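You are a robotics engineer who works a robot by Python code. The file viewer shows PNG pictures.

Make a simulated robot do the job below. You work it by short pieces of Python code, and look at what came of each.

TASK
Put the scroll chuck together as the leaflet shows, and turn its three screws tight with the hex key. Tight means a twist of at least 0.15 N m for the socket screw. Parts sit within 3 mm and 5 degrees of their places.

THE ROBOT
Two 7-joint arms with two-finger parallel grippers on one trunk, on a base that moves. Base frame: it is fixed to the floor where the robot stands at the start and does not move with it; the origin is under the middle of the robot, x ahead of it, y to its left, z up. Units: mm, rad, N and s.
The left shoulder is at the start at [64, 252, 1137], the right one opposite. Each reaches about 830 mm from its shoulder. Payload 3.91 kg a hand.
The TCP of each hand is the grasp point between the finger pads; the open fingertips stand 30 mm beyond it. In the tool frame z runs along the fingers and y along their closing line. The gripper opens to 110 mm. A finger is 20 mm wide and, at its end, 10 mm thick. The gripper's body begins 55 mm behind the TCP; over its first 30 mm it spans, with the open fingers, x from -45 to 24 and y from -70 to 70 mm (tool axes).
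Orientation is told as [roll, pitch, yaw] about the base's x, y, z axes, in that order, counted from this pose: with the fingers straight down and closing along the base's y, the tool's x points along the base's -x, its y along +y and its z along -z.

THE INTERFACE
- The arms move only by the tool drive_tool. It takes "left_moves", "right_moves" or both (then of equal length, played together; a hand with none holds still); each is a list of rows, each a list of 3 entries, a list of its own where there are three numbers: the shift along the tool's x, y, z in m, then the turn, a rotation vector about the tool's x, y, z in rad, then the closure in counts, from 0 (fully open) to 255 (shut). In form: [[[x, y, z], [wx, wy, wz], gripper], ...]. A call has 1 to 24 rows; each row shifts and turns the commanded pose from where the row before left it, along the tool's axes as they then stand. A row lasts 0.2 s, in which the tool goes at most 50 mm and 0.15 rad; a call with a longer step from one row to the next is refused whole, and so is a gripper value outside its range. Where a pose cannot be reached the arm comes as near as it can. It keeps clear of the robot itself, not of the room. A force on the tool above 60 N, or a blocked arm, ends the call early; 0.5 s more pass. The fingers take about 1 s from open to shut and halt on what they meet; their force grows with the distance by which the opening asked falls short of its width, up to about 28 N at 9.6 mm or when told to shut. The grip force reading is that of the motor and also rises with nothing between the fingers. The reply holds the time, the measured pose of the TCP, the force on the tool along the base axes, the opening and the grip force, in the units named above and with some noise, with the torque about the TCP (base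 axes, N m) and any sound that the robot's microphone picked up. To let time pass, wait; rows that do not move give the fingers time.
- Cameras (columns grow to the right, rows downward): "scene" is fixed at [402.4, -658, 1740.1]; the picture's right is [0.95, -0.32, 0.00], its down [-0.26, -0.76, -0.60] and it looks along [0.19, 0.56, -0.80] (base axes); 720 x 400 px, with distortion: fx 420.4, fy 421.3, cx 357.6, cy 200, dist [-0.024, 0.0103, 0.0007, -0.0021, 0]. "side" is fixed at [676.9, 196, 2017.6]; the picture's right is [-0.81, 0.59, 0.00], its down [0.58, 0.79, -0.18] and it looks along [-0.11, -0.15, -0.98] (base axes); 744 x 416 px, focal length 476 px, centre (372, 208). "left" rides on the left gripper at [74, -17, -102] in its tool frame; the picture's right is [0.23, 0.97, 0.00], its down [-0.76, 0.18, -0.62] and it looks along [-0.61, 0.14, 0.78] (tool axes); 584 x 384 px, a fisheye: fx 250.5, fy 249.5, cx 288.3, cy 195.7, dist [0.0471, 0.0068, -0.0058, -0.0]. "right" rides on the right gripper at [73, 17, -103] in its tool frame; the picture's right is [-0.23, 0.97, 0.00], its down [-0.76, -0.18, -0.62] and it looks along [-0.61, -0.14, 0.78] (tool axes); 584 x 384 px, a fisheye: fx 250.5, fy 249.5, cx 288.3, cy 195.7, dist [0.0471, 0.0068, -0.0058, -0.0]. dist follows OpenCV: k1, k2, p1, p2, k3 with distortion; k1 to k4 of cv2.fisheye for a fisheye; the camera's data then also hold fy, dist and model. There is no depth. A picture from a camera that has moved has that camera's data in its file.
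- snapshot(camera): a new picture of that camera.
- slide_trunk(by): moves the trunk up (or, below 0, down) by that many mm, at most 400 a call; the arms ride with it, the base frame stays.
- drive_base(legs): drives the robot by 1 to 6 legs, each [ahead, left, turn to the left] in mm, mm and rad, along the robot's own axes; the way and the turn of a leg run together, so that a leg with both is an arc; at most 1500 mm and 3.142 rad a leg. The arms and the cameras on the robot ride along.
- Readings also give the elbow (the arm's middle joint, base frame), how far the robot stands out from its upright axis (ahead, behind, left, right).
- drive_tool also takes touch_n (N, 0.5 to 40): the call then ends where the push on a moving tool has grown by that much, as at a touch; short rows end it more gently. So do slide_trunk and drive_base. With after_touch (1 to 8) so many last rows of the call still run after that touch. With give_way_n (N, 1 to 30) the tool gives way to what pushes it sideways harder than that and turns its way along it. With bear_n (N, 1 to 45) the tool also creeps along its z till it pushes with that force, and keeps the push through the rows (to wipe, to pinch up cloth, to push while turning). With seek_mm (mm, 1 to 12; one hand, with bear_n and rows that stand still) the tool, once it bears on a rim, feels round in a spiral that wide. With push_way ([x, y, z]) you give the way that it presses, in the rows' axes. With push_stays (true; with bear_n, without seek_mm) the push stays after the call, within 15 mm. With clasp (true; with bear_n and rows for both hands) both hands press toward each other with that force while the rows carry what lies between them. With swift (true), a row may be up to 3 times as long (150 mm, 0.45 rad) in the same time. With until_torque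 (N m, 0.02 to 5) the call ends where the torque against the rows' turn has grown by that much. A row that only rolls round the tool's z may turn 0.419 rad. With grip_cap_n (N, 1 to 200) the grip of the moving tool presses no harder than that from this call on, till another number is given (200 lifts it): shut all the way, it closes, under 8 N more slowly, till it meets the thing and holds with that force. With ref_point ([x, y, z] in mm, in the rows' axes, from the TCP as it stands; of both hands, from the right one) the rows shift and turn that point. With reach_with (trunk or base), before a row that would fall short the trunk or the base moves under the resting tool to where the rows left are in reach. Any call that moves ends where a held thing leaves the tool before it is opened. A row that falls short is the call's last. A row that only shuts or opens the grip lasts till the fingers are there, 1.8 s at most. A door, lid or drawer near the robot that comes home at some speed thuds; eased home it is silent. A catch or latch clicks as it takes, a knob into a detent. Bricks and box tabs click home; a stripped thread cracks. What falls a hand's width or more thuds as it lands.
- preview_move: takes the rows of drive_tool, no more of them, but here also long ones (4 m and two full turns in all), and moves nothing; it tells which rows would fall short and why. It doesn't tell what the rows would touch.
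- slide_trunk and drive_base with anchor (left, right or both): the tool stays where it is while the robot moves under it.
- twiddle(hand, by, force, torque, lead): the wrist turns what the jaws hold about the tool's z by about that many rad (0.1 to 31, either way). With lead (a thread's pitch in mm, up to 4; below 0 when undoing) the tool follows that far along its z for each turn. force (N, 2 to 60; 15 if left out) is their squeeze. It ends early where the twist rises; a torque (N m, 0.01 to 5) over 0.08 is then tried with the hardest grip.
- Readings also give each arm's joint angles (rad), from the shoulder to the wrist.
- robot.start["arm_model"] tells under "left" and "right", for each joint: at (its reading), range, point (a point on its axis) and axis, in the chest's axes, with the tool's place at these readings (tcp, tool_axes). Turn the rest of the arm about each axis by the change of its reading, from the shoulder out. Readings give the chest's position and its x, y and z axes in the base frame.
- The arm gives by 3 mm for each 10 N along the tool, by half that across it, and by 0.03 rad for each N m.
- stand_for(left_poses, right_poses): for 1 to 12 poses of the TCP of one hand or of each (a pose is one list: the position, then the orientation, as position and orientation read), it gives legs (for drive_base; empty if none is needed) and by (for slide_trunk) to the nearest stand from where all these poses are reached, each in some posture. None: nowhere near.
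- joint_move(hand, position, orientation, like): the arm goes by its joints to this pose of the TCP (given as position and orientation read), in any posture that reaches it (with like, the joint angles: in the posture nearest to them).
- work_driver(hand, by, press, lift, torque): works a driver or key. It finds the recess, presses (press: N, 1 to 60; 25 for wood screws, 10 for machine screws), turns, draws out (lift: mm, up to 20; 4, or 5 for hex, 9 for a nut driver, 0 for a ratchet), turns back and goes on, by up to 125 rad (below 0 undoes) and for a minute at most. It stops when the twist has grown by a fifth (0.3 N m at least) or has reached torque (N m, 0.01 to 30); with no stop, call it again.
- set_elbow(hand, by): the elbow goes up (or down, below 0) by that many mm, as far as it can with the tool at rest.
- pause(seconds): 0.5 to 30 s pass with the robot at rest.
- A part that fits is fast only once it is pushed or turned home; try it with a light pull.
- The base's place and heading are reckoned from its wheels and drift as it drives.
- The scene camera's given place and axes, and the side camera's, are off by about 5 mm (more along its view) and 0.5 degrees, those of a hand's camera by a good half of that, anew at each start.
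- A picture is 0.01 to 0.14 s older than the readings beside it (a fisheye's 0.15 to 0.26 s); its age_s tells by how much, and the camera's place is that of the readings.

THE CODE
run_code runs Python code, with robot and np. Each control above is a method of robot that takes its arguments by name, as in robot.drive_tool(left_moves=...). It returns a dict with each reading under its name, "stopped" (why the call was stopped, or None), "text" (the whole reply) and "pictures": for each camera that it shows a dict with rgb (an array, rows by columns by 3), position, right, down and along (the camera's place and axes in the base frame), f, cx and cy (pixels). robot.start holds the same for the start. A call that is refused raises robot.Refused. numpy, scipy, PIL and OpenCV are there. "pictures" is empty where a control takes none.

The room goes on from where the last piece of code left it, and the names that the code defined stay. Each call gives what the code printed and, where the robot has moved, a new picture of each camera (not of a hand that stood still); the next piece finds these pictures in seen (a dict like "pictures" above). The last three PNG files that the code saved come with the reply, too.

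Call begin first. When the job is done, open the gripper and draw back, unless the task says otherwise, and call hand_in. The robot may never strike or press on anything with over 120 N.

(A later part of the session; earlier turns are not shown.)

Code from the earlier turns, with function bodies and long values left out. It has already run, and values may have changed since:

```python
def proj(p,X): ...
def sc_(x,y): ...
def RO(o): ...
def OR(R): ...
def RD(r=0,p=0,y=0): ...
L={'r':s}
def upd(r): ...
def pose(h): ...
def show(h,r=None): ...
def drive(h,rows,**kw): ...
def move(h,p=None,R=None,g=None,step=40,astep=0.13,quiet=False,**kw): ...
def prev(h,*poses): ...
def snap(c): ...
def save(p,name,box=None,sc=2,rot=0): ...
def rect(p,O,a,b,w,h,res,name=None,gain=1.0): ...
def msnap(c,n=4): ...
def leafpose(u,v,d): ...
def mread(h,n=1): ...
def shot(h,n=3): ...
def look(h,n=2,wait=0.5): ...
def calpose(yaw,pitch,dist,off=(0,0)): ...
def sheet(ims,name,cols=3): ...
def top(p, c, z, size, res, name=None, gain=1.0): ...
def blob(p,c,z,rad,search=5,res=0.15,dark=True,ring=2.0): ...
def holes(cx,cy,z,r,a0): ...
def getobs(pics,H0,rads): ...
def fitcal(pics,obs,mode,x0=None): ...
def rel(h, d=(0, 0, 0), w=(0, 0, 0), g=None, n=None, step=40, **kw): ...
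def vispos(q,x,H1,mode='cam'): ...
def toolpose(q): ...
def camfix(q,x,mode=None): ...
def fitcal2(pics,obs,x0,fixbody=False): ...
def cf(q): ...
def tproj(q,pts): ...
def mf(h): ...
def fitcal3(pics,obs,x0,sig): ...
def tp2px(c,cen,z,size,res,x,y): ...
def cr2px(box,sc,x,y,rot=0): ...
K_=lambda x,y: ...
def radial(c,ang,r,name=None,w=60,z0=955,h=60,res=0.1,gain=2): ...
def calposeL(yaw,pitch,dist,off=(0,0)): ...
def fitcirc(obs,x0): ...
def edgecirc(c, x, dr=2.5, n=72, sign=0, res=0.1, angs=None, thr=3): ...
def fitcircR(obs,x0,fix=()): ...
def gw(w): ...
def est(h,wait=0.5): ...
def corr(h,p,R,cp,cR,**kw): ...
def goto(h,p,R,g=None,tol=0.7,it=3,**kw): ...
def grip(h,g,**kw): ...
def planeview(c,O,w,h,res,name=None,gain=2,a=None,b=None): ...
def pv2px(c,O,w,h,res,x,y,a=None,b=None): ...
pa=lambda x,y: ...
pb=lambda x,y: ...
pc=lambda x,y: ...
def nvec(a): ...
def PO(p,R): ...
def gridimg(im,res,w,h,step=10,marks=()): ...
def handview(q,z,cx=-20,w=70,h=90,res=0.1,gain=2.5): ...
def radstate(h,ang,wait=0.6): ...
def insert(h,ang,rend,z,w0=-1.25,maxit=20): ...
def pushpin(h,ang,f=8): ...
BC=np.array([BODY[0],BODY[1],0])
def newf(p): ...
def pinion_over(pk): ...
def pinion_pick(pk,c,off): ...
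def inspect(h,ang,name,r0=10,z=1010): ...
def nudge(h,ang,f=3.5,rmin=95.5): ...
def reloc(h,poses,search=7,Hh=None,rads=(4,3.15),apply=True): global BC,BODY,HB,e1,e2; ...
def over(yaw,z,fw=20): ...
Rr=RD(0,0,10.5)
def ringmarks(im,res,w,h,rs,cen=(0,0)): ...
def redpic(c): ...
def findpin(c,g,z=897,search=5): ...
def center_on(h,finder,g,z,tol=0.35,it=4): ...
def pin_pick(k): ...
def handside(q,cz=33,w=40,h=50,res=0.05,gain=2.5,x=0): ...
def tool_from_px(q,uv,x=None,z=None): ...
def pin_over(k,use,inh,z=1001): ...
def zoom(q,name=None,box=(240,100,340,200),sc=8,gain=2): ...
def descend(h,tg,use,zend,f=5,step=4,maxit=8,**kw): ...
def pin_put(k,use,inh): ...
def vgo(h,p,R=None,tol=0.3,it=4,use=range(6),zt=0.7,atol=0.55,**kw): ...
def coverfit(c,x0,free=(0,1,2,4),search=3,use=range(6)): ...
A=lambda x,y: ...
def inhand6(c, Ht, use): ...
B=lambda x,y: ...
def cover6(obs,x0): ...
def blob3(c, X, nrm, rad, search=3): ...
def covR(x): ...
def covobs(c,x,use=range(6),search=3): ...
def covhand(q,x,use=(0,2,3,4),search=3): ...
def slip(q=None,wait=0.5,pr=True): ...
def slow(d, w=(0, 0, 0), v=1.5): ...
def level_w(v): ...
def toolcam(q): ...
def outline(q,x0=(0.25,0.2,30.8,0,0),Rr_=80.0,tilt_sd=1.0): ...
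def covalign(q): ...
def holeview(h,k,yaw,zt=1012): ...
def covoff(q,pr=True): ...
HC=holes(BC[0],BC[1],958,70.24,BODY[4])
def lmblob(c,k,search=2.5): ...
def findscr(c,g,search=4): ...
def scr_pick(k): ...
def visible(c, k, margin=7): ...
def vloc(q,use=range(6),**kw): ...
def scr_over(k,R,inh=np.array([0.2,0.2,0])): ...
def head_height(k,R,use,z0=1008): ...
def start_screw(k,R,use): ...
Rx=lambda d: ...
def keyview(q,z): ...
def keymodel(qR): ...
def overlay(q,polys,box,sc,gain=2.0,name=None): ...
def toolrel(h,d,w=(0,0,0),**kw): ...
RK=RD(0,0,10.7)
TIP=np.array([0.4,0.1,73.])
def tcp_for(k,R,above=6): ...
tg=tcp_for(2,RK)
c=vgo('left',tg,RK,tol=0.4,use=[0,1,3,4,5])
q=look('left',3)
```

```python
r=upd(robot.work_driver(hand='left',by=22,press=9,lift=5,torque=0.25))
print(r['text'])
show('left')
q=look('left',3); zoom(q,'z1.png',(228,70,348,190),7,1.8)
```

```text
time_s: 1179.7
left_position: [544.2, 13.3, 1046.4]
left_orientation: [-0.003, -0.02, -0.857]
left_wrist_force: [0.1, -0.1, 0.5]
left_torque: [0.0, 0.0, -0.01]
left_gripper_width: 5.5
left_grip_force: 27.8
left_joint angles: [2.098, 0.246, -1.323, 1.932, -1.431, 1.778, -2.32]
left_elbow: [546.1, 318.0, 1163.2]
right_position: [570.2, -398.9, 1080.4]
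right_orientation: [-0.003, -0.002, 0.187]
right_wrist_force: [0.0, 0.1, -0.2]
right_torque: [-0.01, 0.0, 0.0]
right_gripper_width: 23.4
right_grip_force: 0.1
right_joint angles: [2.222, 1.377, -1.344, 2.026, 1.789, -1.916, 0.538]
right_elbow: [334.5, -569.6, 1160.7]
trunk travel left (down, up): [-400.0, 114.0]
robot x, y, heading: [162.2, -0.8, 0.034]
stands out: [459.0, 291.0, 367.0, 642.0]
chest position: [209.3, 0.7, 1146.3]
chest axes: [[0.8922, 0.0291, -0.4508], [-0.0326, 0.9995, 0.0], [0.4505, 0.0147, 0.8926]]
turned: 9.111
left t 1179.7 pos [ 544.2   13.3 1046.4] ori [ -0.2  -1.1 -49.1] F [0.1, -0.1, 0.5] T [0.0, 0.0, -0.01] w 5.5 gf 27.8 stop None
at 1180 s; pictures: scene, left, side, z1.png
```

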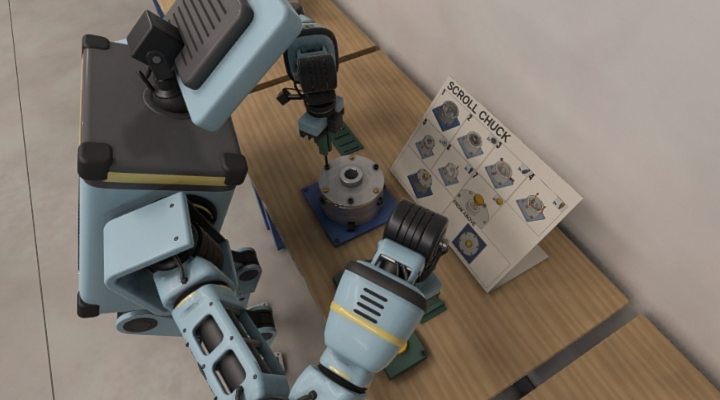

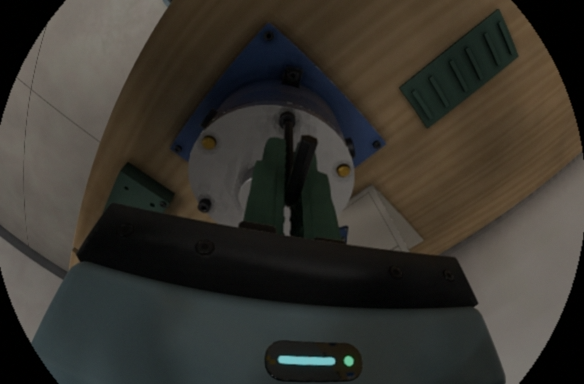

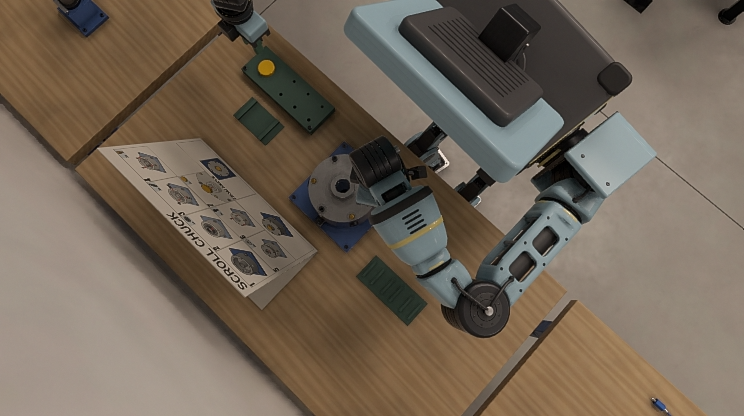

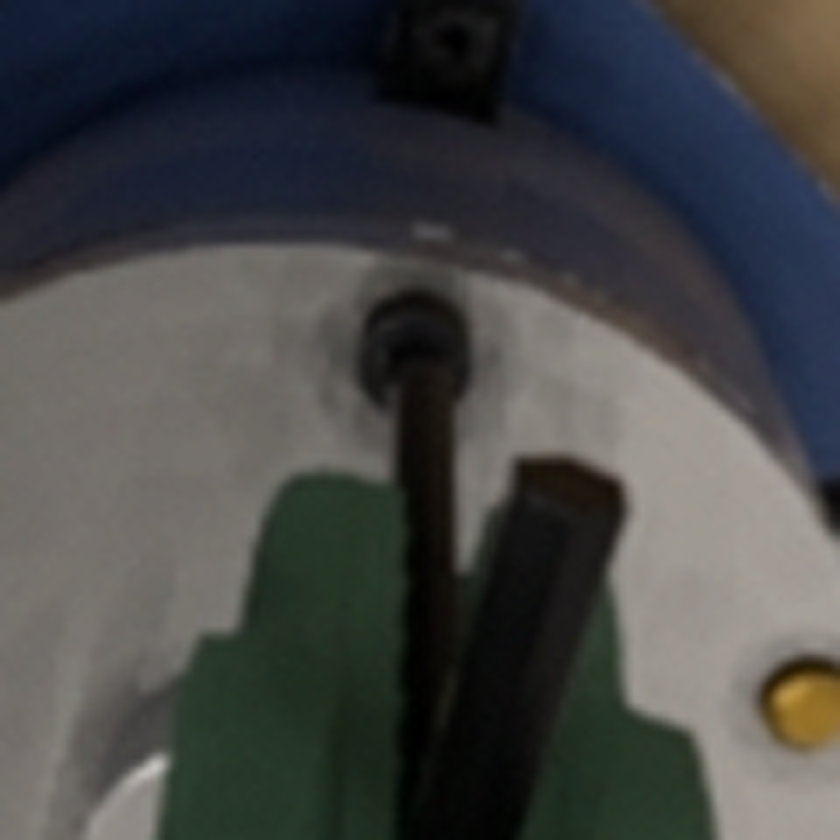

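```python
HC[2,2]=969.2-9.1/2/np.pi*1.25
def aim(k,R,use,above=6,lift=3):
    if lift: rel('left',(0,0,lift),n=2)
    tg=tcp_for(k,R,above)
    p0,R0=pose('left')
    move('left',[tg[0],tg[1],max(p0[2],tg[2])],R,step=10,astep=0.1,quiet=True)
    return vgo('left',tg,R,tol=0.5,use=use,it=3,zt=1.0)
c=aim(2,RK,[0,1,3,4,5])
q=look('left',3); zoom(q,'z1.png',(248,80,328,160),10,1.8)
print(proj(cf(q),HC[2]),proj(c,HC[2]),proj(c,c['cp']+c['cR']@TIP))
```

```text
vloc [ 546.18   11.43 1049.28] d [-0.31 -0.58  0.32] lm [(3, 62), (4, 19), (5, 65)] res 0.27 ori [ 0.07 -0.12 10.76]
  vloc [ 544.43   12.69 1045.9 ] d [-0.74  0.28  0.33] lm [(3, 57), (4, 17), (5, 62)] res 0.72 ori [ 0.03 -0.15 10.8 ]
[288.156 122.719] [287.418 123.259] [287.568 126.031]
at 1186 s; pictures: scene, left, side, z1.png
```

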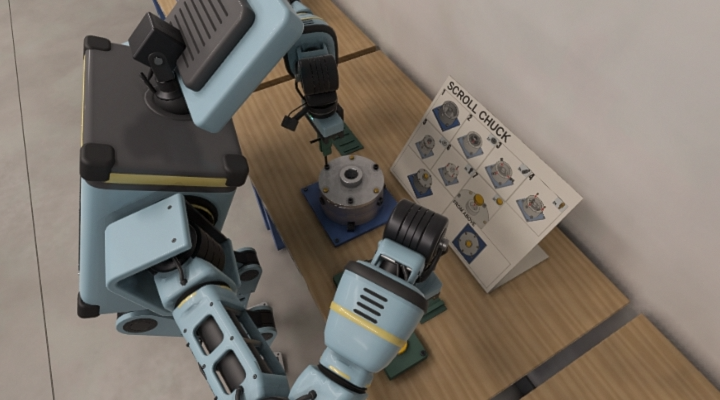

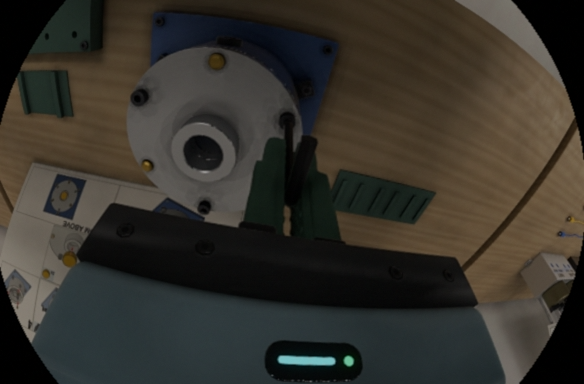

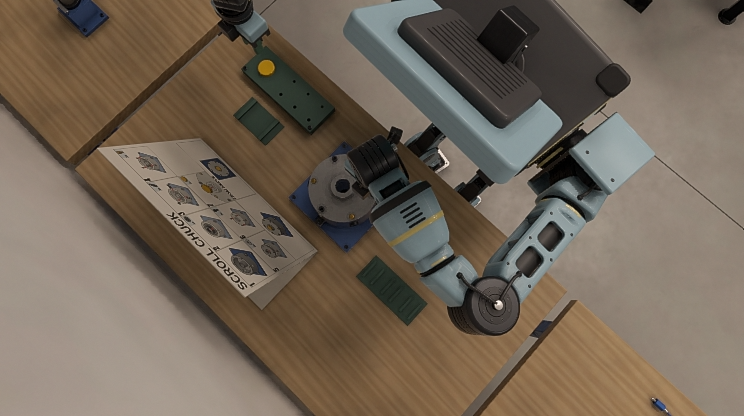

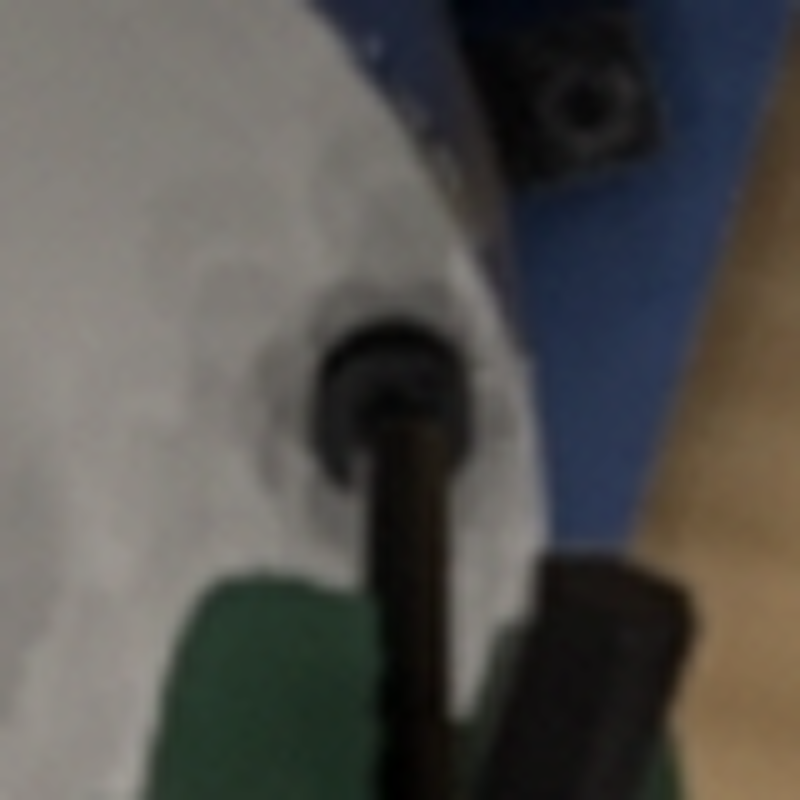

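```python
TIP=np.array([0.4,0.8,73.])
c=vgo('left',tcp_for(2,RK),RK,tol=0.4,use=[0,1,3,4,5],it=2,zt=1.2)
r=upd(robot.work_driver(hand='left',by=14,press=9,lift=5,torque=0.25))
print({k:v for k,v in r.items() if k in('stopped','turned','sound','sounds','amiss')}); print(r['text'][-400:])
show('left')
q=look('left',3); zoom(q,'z1.png',(228,70,348,190),7,1.8)
```

```text
vloc [ 544.41   12.67 1046.01] d [-0.76  0.26  0.39] lm [(3, 60), (4, 19), (5, 66)] res 0.63 ori [ 0.03 -0.16 10.8 ]
  vloc [ 544.42   12.68 1046.  ] d [-0.75  0.27  0.37] lm [(3, 60), (4, 18), (5, 65)] res 0.67 ori [ 0.03 -0.15 10.8 ]
  vloc [ 545.17   11.6  1045.59] d [-0.79  0.09  0.16] lm [(3, 56), (5, 60)] res 0.67 ori [ 0.07 -0.15 10.81]
{'stopped': 'the bit has found no recess', 'turned': 0.0}
nt angles: [2.29, 1.379, -1.412, 2.026, 1.798, -1.908, 0.536]
right_elbow: [333.9, -567.6, 1163.0]
trunk travel left (down, up): [-399.0, 116.0]
robot x, y, heading: [162.2, -0.8, 0.034]
stands out: [483.0, 291.0, 360.0, 642.0]
chest position: [209.0, 1.2, 1145.4]
chest axes: [[0.891, 0.029, -0.453], [-0.0326, 0.9995, 0.0], [0.4528, 0.0148, 0.8915]]
turned: 0.0
stopped: the bit has found no recess
left t 1250.8 pos [ 545.8   13.  1040.8] ori [  0.1  -1.1 155.7] F [0.6, 0.1, -0.2] T [-0.02, -0.02, 0.0] w 5.5 gf 28.2 stop the bit has found no recess
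at 1251 s; pictures: scene, left, side, z1.png
```

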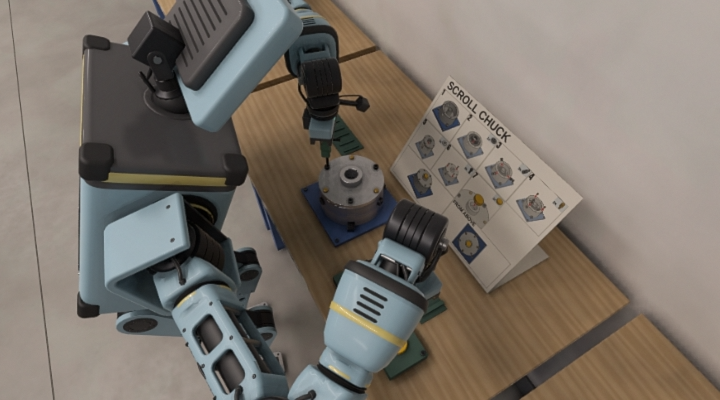

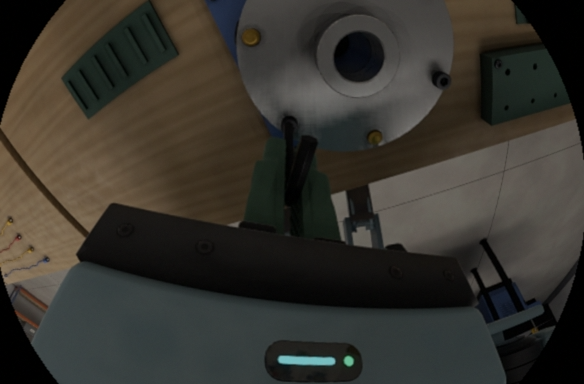

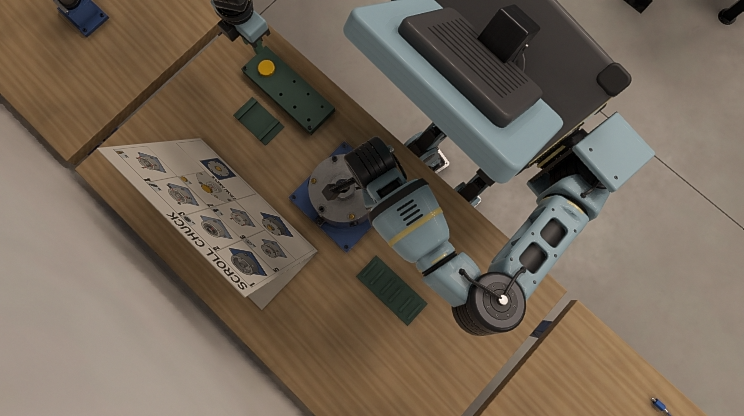

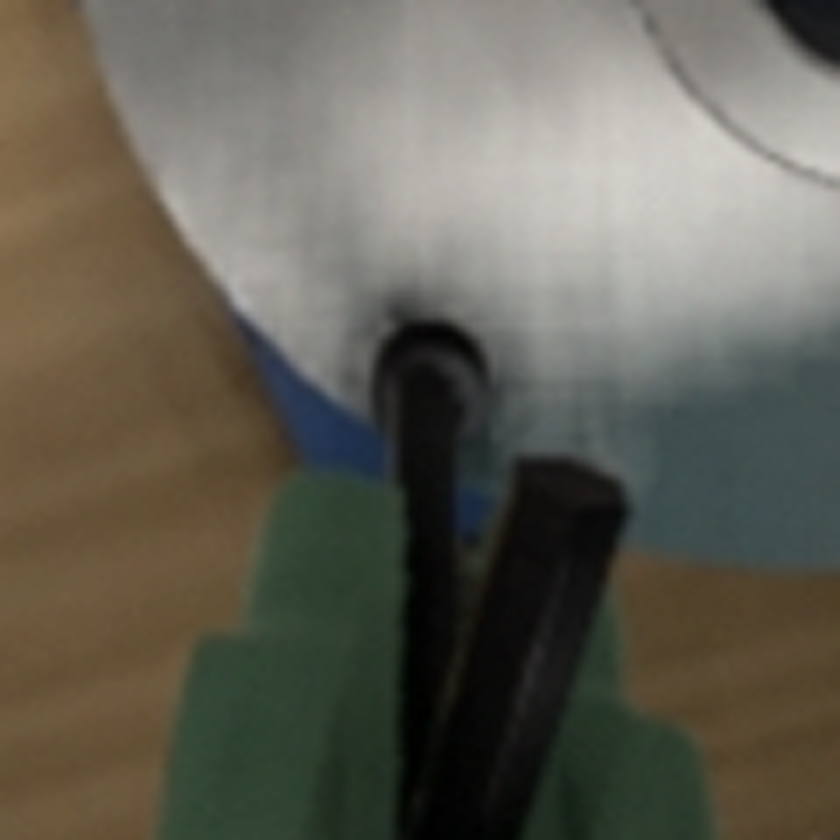

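```python
c=vloc(q,[0,1,3,4,5]); print('tip',c['cp']+c['cR']@TIP, HC[2]); print(proj(c,HC[2]),proj(c,c['cp']+c['cR']@TIP),L['r']['left_joint angles'])
zoom(q,'z1.png',(268,104,310,146),20,2.5)
rel('left',(0,0,12),n=3)
q2=look('left',4); c2=vloc(q2,[0,1,3,4,5]); print(proj(c2,HC[2]),proj(c2,c2['cp']+c2['cR']@TIP))
zoom(q2,'z2.png',(268,100,310,142),20,2.5)
```

```text
vloc [ 545.92   13.18 1039.62] d [-0.82 -0.1   0.07] lm [(1, 76), (3, 52), (4, 26)] res 0.46 ori [  0.    -1.05 155.74]
tip [544.726  12.836 966.628] [544.255  12.677 967.39 ]
[288.813 127.169] [288.485 126.23 ] [2.302, 0.257, -1.548, 1.904, -1.286, 1.58, 1.196]
  vloc [ 546.28   12.24 1051.05] d [-0.64 -0.03  0.03] lm [(1, 72), (3, 52), (4, 23)] res 0.45 ori [  0.    -1.08 155.7 ]
[287.743 121.875] [288.485 126.23 ]
at 1253 s; pictures: scene, left, side, z1.png, z2.png
```

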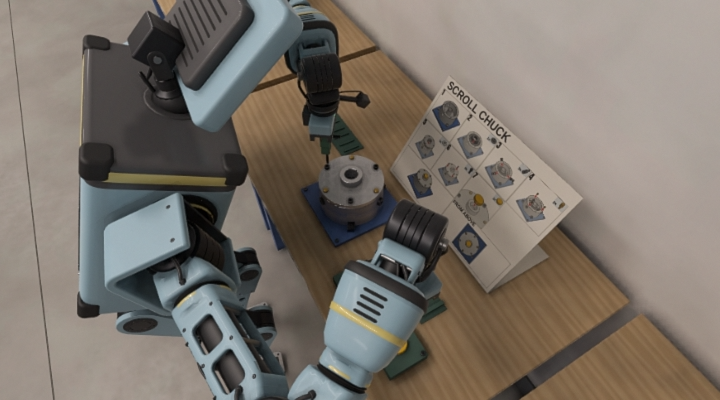

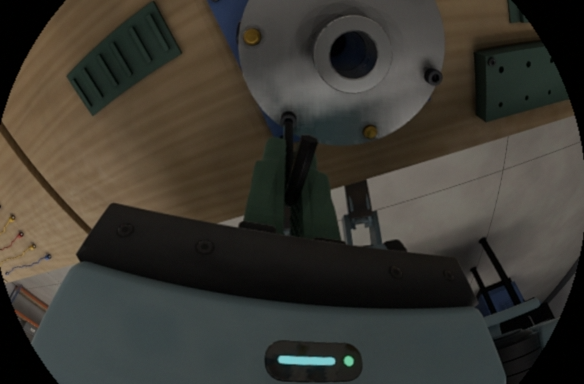

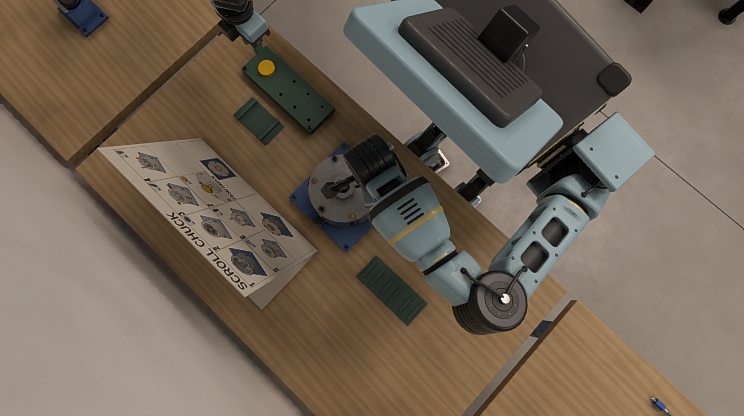

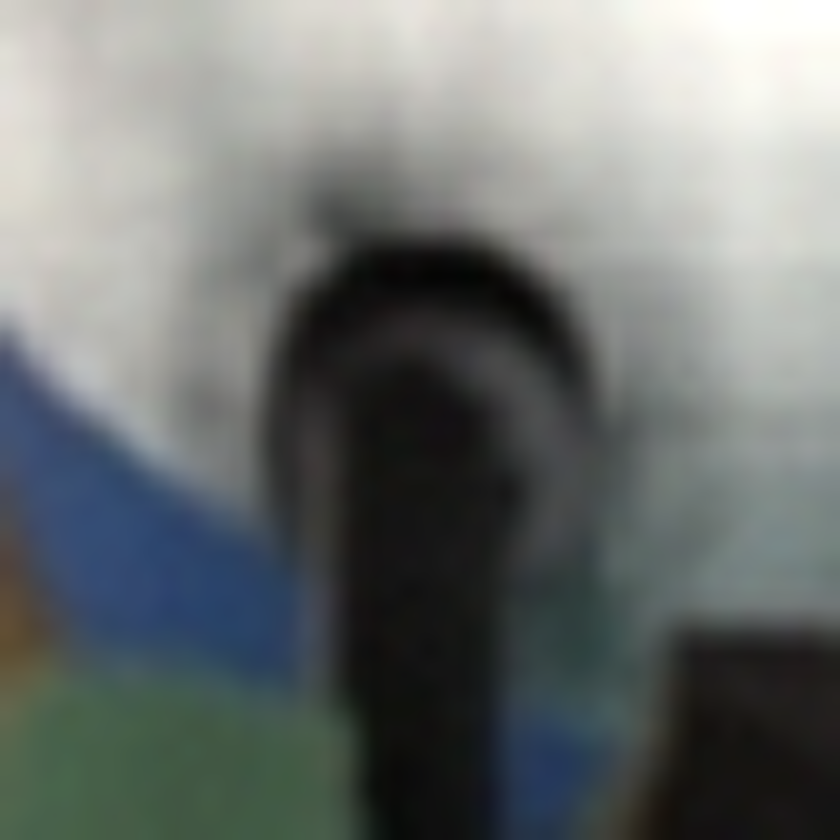

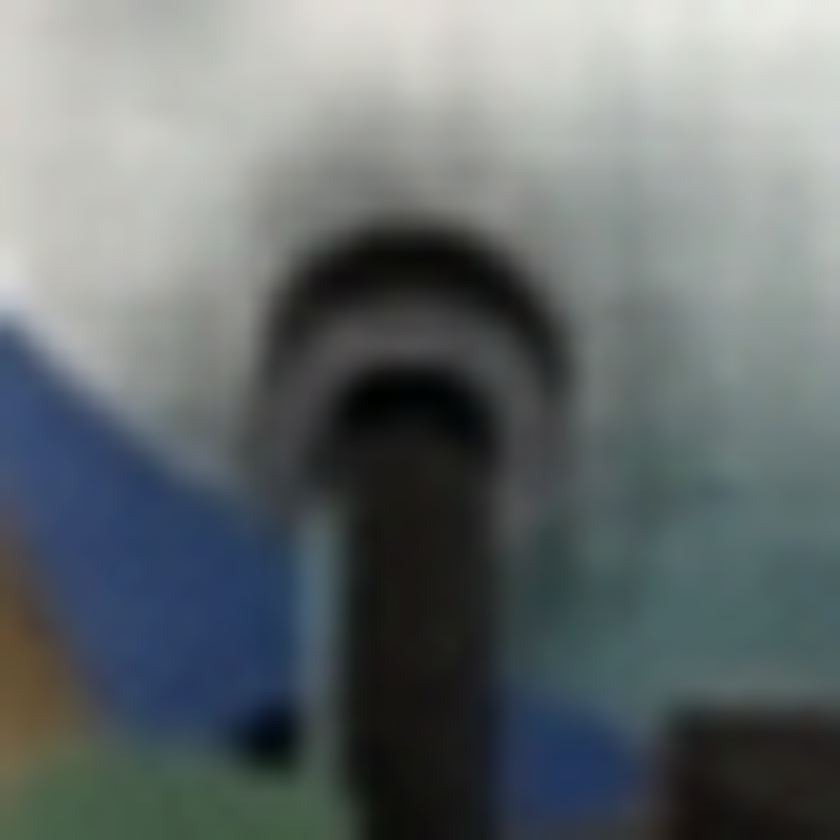

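```python
U2=[0,1,3,4,5]
def tipnow(use=U2,n=2):
    c=vloc(look('left',n),use,verbose=False); return c['cp']+c['cR']@TIP,c
def touch_at(xy,zlow,use=U2):
    t,c=tipnow(use); rel('left',(xy[0]-t[0],xy[1]-t[1],0),step=6)
    t,c=tipnow(use); r=rel('left',(xy[0]-t[0],xy[1]-t[1],zlow-t[2]),n=int(max(4,min(24,t[2]-zlow))),touch_n=2.5)
    t,c=tipnow(use); F=mf('left'); print('touch',np.round(t,2),'F',F,r['stopped'],'TCP',np.round(c['cp'],2))
    return t,F
u=(BC[:2]-HC[2][:2]); u/=np.linalg.norm(u)
t,F=touch_at(HC[2][:2]+u*16,954)
rel('left',(0,0,18),n=3)
t,F=touch_at(HC[2][:2]+u*5.5,962)
zoom(look('left',3),'z1.png',(268,104,310,146),20,2.5)
rel('left',(0,0,8),n=3)
```

```text
touch [554.45   1.85 958.5 ] F [0.25 0.31 0.  ] stopped in row 22 (left hand): the force on the tool changed by as much as was asked; the commanded pose now lies on the row's line, as far along as the tool got TCP [ 555.69    2.22 1031.49]
touch [547.46   8.89 966.38] F [-0.18 -0.31 -0.05] stopped in row 10 (left hand): the force on the tool changed by as much as was asked; the commanded pose now lies on the row's line, as far along as the tool got TCP [ 548.62    9.31 1039.38]
at 1267 s; pictures: scene, left, side, z1.png
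```

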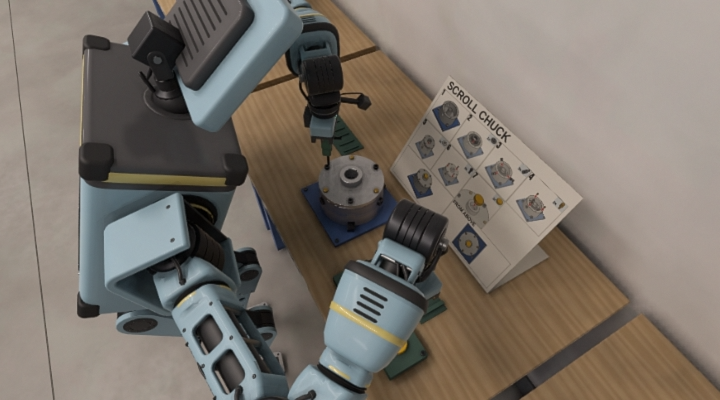

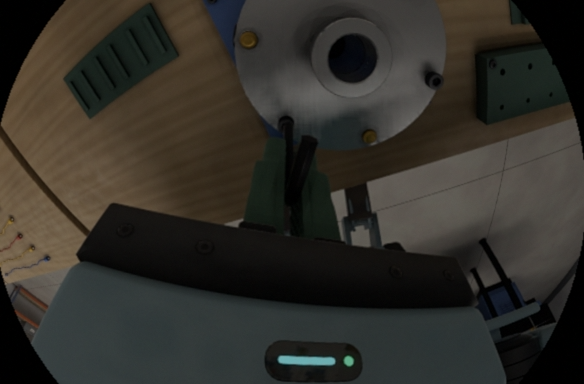

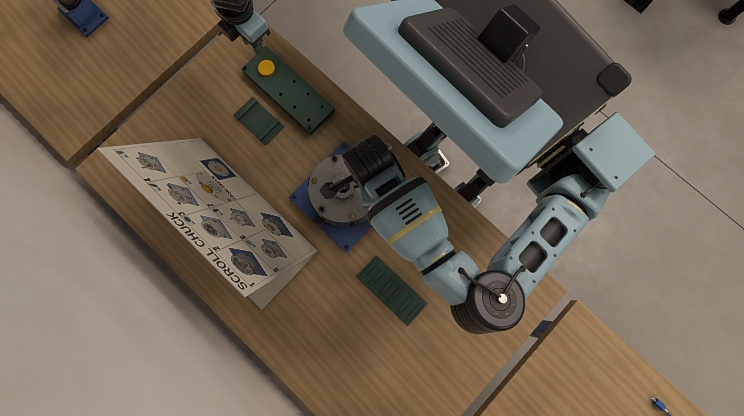

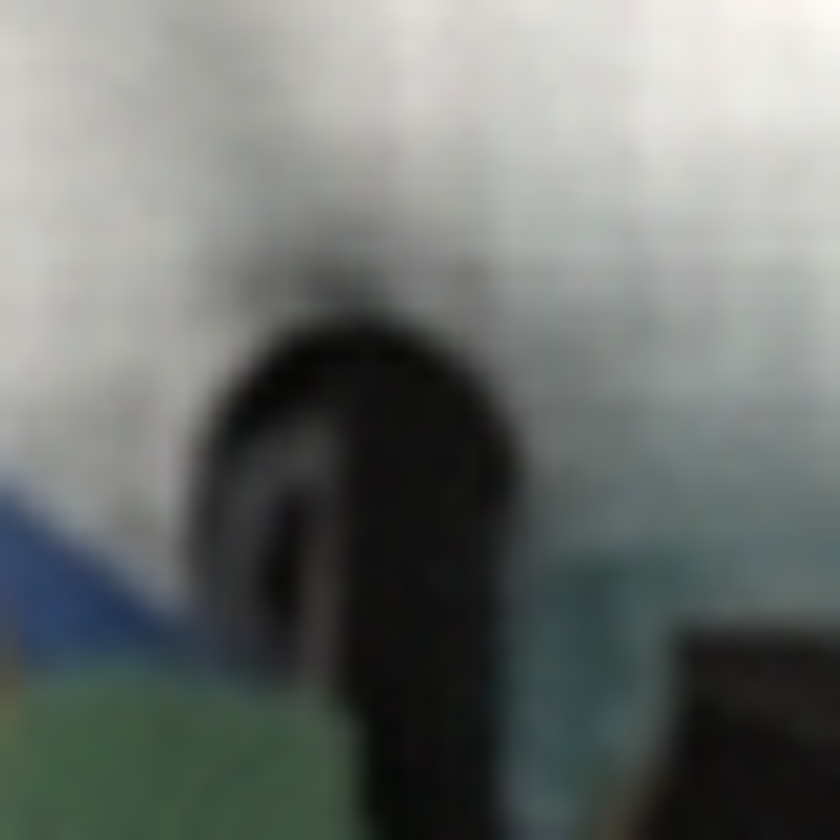

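```python
TIP=np.array([0.8,0.85,73.3]); HC[2,2]=966.5
def center_tip(k,use,above=2.5,tol=0.3,it=5):
    for i in range(it+1):
        t,c=tipnow(use); d=HC[k]+[0,0,above]-t
        if (np.linalg.norm(d[:2])<tol and abs(d[2])<1.0) or i==it: break
        rel('left',d*(0.8 if np.linalg.norm(d)<2 else 1),step=3)
    print('tip',np.round(t,2),'err',np.round(-d,2),'ori',np.round(np.degrees(OR(c['cR'])),1)); return t,c
def roll(a,n,**kw):
    r=upd(robot.drive_tool(left_moves=[[[0,0,0],[0,0,a/n],255]]*n,ref_point=[float(v) for v in TIP],**kw))
    print('  roll',a,'yaw',round(np.degrees(r['left_orientation'][2]),1),'pos',r['left_position'],'F',r['left_wrist_force'],'T',r['left_torque'],'w',r['left_gripper_width'],'|',r['stopped'])
    return r
center_tip(2,U2)
r=roll(0.0,4,bear_n=4)
t,c=tipnow(); print(np.round(t,2))
r=roll(1.1,20,bear_n=4,until_torque=0.12)
t,c=tipnow(); print(np.round(t,2),L['r']['left_torque'],mf('left'))
zoom(look('left',3),'z1.png',(258,94,320,156),14,2.5)
```

```text
tip [544.19  12.73 968.96] err [-0.06  0.05 -0.04] ori [  0.   -1.1 155.8]
  roll 0.0 yaw 155.7 pos [544.9, 13.8, 1040.0] F [0.3, -0.2, 5.0] T [0.0, 0.0, 0.03] w 5.5 | None
[544.7   12.6  966.43]
  roll 1.1 yaw 92.9 pos [545.6, 13.6, 1039.2] F [0.3, 1.6, 5.6] T [0.13, -0.03, 0.02] w 5.5 | None
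[545.17  12.87 966.64] [0.12, -0.04, -0.01] [0.35 1.57 4.87]
at 1277 s; pictures: scene, left, side, z1.png
```

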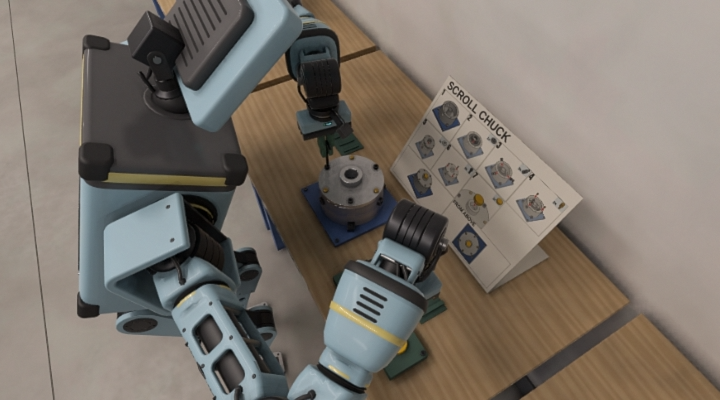

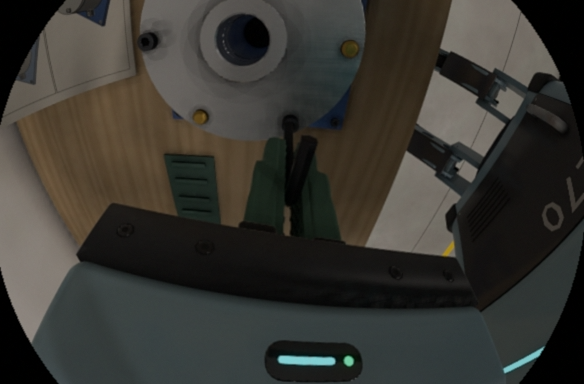

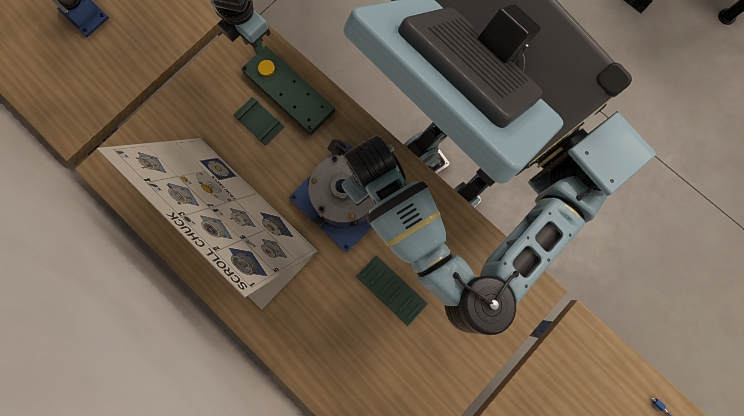

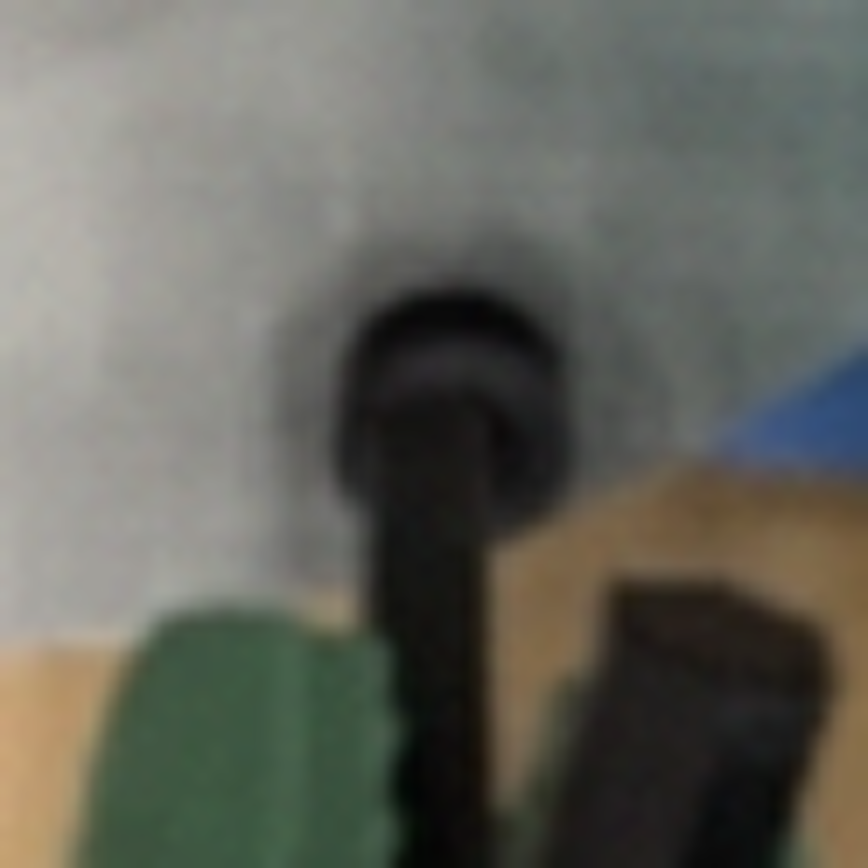

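```python
def engage(k,use,steps=8,da=0.16,bear=3.5,ztop=None):
    ztop=HC[k][2] if ztop is None else ztop
    for i in range(steps):
        t,c=tipnow(use); d=HC[k]-t; F=mf('left')
        print(i,'tip',np.round(t,2),'err',np.round(-d[:2],2),'F',F)
        if t[2]<ztop-1.8: print('IN'); return True
        s=c['cR'].T@np.array([d[0],d[1],0])*0.8/1000; s=np.clip(s,-0.0012,0.0012); s[2]=0
        rows=[[list(map(float,s/2)),[0,0,0],255]]*2+[[[0,0,0],[0,0,da/4],255]]*4
        r=upd(robot.drive_tool(left_moves=rows,ref_point=[float(v) for v in TIP],bear_n=bear,until_torque=0.15))
        if r['stopped']: print('  stop',r['stopped'],r['left_torque'])
    t,c=tipnow(use); print('tip',np.round(t,2)); return t[2]<ztop-1.8
ok=engage(2,U2); show('left')
zoom(look('left',3),'z1.png',(258,94,320,156),14,2.5)
```

```text
0 tip [545.19  12.75 966.68] err [0.94 0.08] F [0.2  1.45 5.06]
1 tip [544.28  12.84 966.55] err [0.02 0.16] F [0.67 0.79 3.44]
2 tip [543.65  12.91 964.76] err [-0.61  0.24] F [-0.12  2.19  1.16]
3 tip [543.77  13.23 962.34] err [-0.48  0.55] F [-1.92  2.99  2.51]
IN
left t 1283.9 pos [ 545.8   12.1 1035.6] ori [ 1.3 -0.3 65.1] F [-2.2, 3.3, 2.4] T [0.23, 0.16, 0.04] w 5.5 gf 28.4 stop None
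at 1284 s; pictures: scene, left, side, z1.png
```

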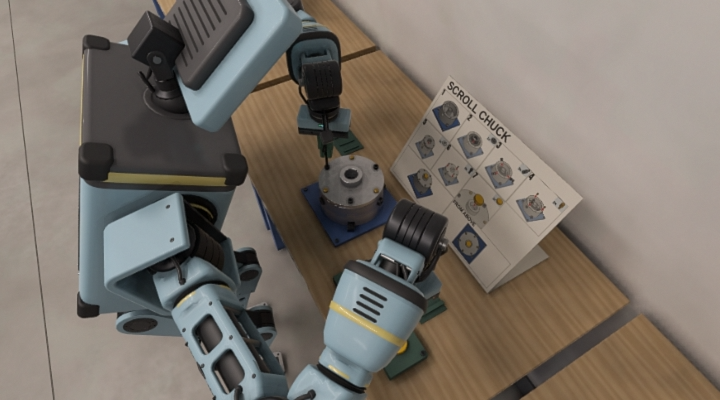

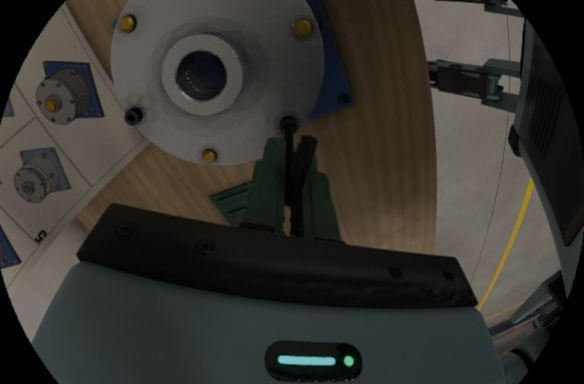

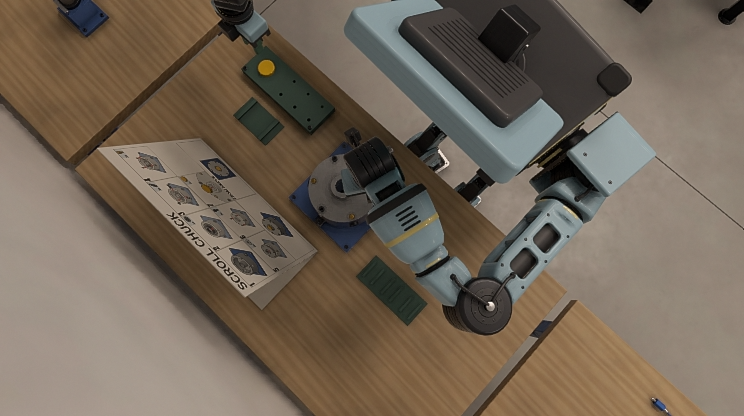

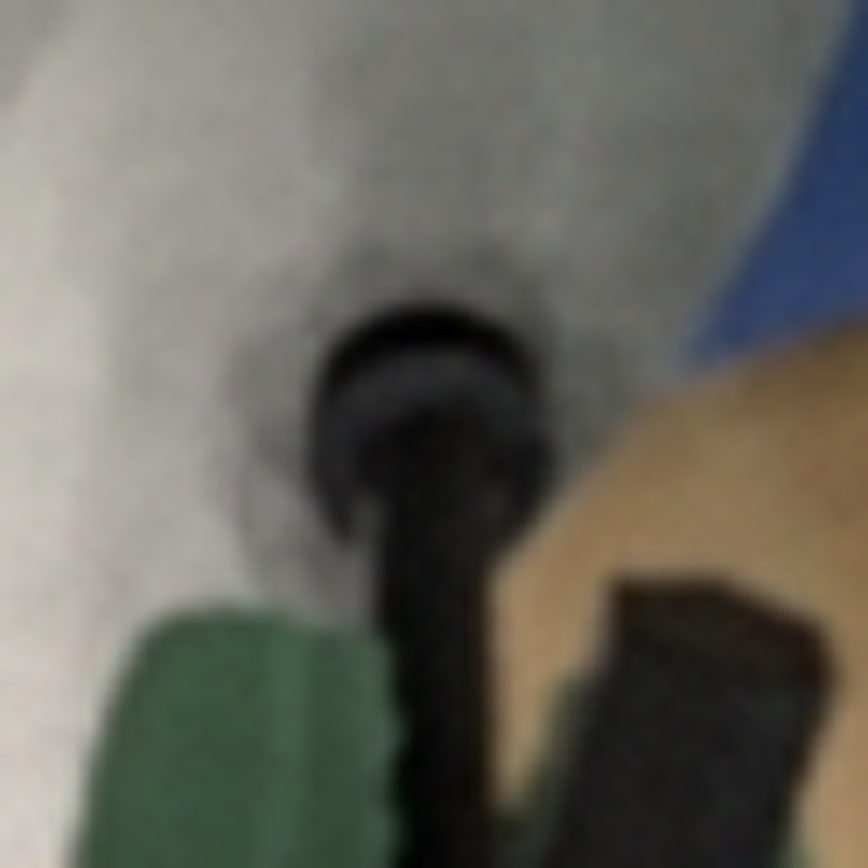

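```python
def mft(s=0.8):
    r=upd(robot.pause(seconds=s)); return np.array(r['left_wrist_force'],float),np.array(r['left_torque'],float)
def relieve(F):
    R=pose('left')[1]; d=np.array([F[0],F[1],0])*0.25
    if np.linalg.norm(d)<0.15: d*=0
    s=R.T@np.clip(d,-1.2,1.2)/1000; s[2]=0
    return list(map(float,s))
def turn_in(k,use,yaw_end,da=0.35,n=5,lim=0.2,bear=5,ut=0.15):
    tot=0
    while True:
        F,T=mft(0.6); yaw=np.degrees(L['r']['left_orientation'][2]); 
        if yaw<-100: yaw+=360
        print('  yaw %.1f z %.1f F %s T %s w %s'%(yaw,L['r']['left_position'][2],F,T,L['r']['left_gripper_width']))
        if T[2]>lim: print('TIGHT'); return True
        a=min(da,np.radians(yaw-yaw_end))
        if a<0.03: return False
        if T[2]>0.08: a=min(a,0.06)
        rows=[[relieve(F),[0,0,0],255]]+[[[0,0,0],[0,0,a/n],255]]*n
        r=upd(robot.drive_tool(left_moves=rows,ref_point=[float(v) for v in TIP],bear_n=bear,until_torque=ut))
        if r['stopped']: print('  stop',r['stopped'],r['left_torque'])
        tot+=1
        if tot>22: return False
ok=turn_in(2,U2,-50)
print(tipnow()[0])
zoom(look('left',3),'z1.png',(258,94,320,156),14,2.5)
```

```text
yaw 65.1 z 1035.4 F [-1.4  3.2  1.4] T [0.21 0.14 0.01] w 5.5
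  yaw 45.0 z 1034.0 F [-0.5  1.7  2.3] T [0.05 0.02 0.05] w 5.5
  yaw 25.1 z 1033.9 F [-2.2  1.6  5.1] T [ 0.07 -0.01  0.14] w 5.7
  yaw 22.0 z 1033.9 F [1.1 0.8 5.7] T [ 0.01 -0.08  0.15] w 5.7
  yaw 18.3 z 1033.9 F [0.1 0.2 3.4] T [ 0.01 -0.04  0.15] w 5.7
  yaw 15.2 z 1033.9 F [-0.4  0.6  4.8] T [ 0.06 -0.05  0.11] w 5.7
  yaw 11.6 z 1034.6 F [-1.1  0.6  5.6] T [-0.01 -0.04  0.12] w 5.7
  yaw 8.2 z 1034.6 F [0.2 0.9 6.2] T [0.01 0.02 0.13] w 5.7
  yaw 4.7 z 1034.6 F [-0.3 -2.2  4.7] T [-0.03 -0.09  0.18] w 5.8
  yaw 1.4 z 1034.6 F [-0.5  0.4  5.3] T [0.06 0.   0.16] w 5.8
  yaw -1.8 z 1034.5 F [-0.5 -0.6  5.2] T [0.07 0.   0.23] w 5.8
TIGHT
[543.978  13.713 960.882]
at 1308 s; pictures: scene, left, side, z1.png
```

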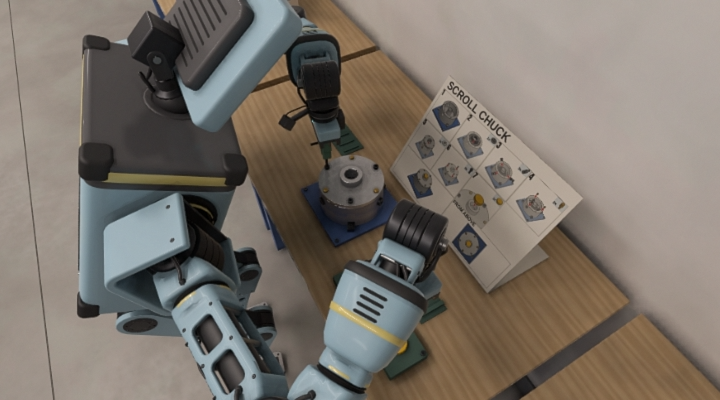

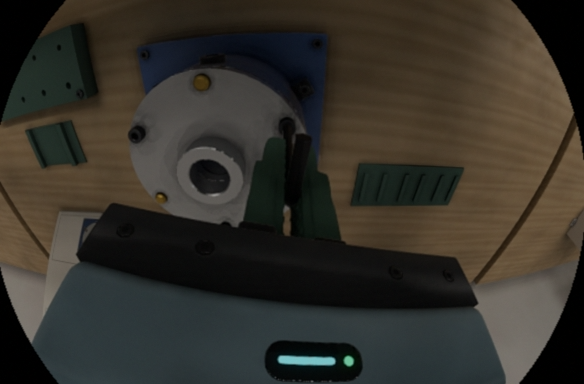

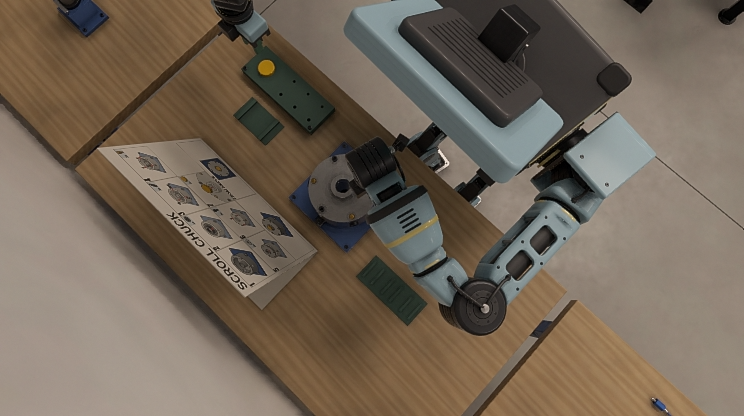

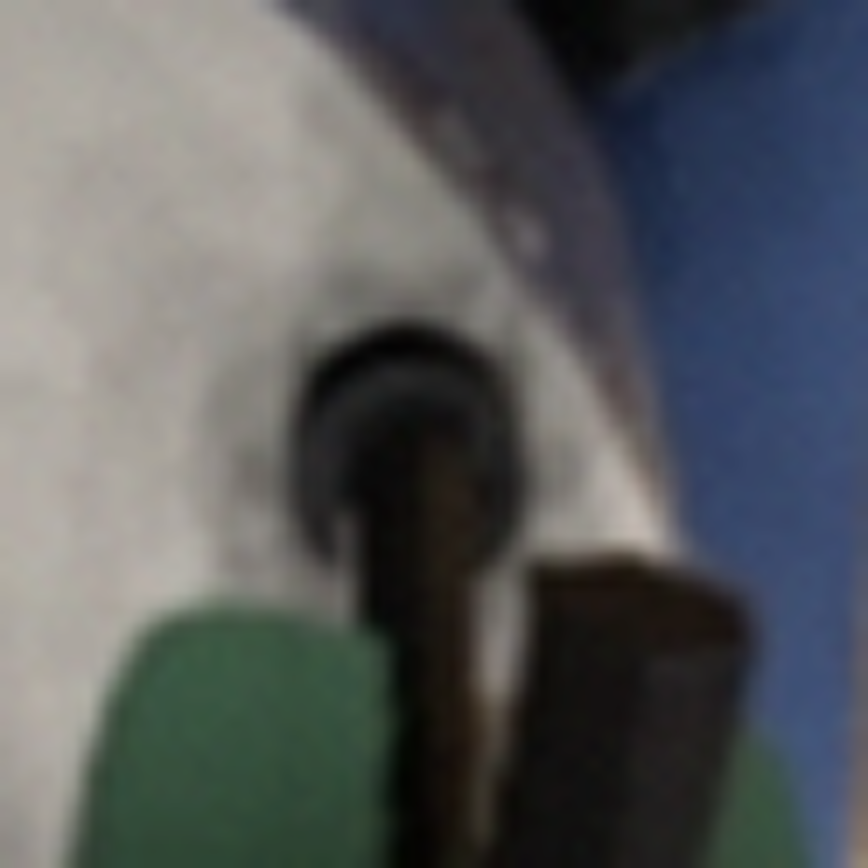

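```python
def mft(n=4):
    Fs=[];Ts=[]
    for i in range(n):
        r=upd(robot.pause(seconds=0.5)); Fs.append(r['left_wrist_force']); Ts.append(r['left_torque'])
    return np.round(np.mean(Fs,0),2),np.round(np.mean(Ts,0),3)
def armpx():
    q=look('left',2); g=q['rgb'].astype(float); 
    row=g[146:151,296:325].mean(0); gr=row[:,1]-row[:,0]; br=row.mean(1)
    return np.round(br).astype(int)
def final_turn(lim=0.28,da=0.05,maxn=12,yaw_end=-55,bear=5,wmax=6.35):
    for i in range(maxn):
        F,T=mft(); yaw=np.degrees(L['r']['left_orientation'][2]); w=L['r']['left_gripper_width']
        print('  yaw %.1f z %.1f F %s T %s w %s'%(yaw,L['r']['left_position'][2],F,T,w))
        if T[2]>lim or w>wmax or (-100<yaw<yaw_end): break
        rows=[[relieve(F),[0,0,0],255]]+[[[0,0,0],[0,0,da/3],255]]*3
        r=upd(robot.drive_tool(left_moves=rows,ref_point=[float(v) for v in TIP],bear_n=bear))
        if r['stopped']: print(r['stopped']); break
    return T[2]
final_turn(lim=0.27,maxn=8)
zoom(look('left',3),'z1.png',(258,94,330,176),11,2.5)
```

```text
yaw -2.1 z 1034.5 F [-0.05  0.57  5.5 ] T [ 0.06  -0.015  0.145] w 5.8
  yaw -5.0 z 1034.5 F [ 1.52 -0.6   4.9 ] T [ 0.065 -0.022  0.17 ] w 5.9
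  yaw -8.1 z 1034.5 F [-0.4  -0.05  3.18] T [0.08  0.025 0.195] w 6.0
  yaw -10.8 z 1034.5 F [-0.1  -0.12  5.3 ] T [0.173 0.03  0.212] w 6.1
  yaw -13.8 z 1034.5 F [0.05 0.4  5.15] T [0.17  0.01  0.208] w 6.2
  yaw -15.9 z 1034.5 F [ 0.08 -0.45  5.6 ] T [0.213 0.032 0.258] w 6.3
  yaw -19.2 z 1034.5 F [-0.62 -0.75  3.15] T [0.238 0.07  0.283] w 6.4
at 1330 s; pictures: scene, left, side, z1.png
```

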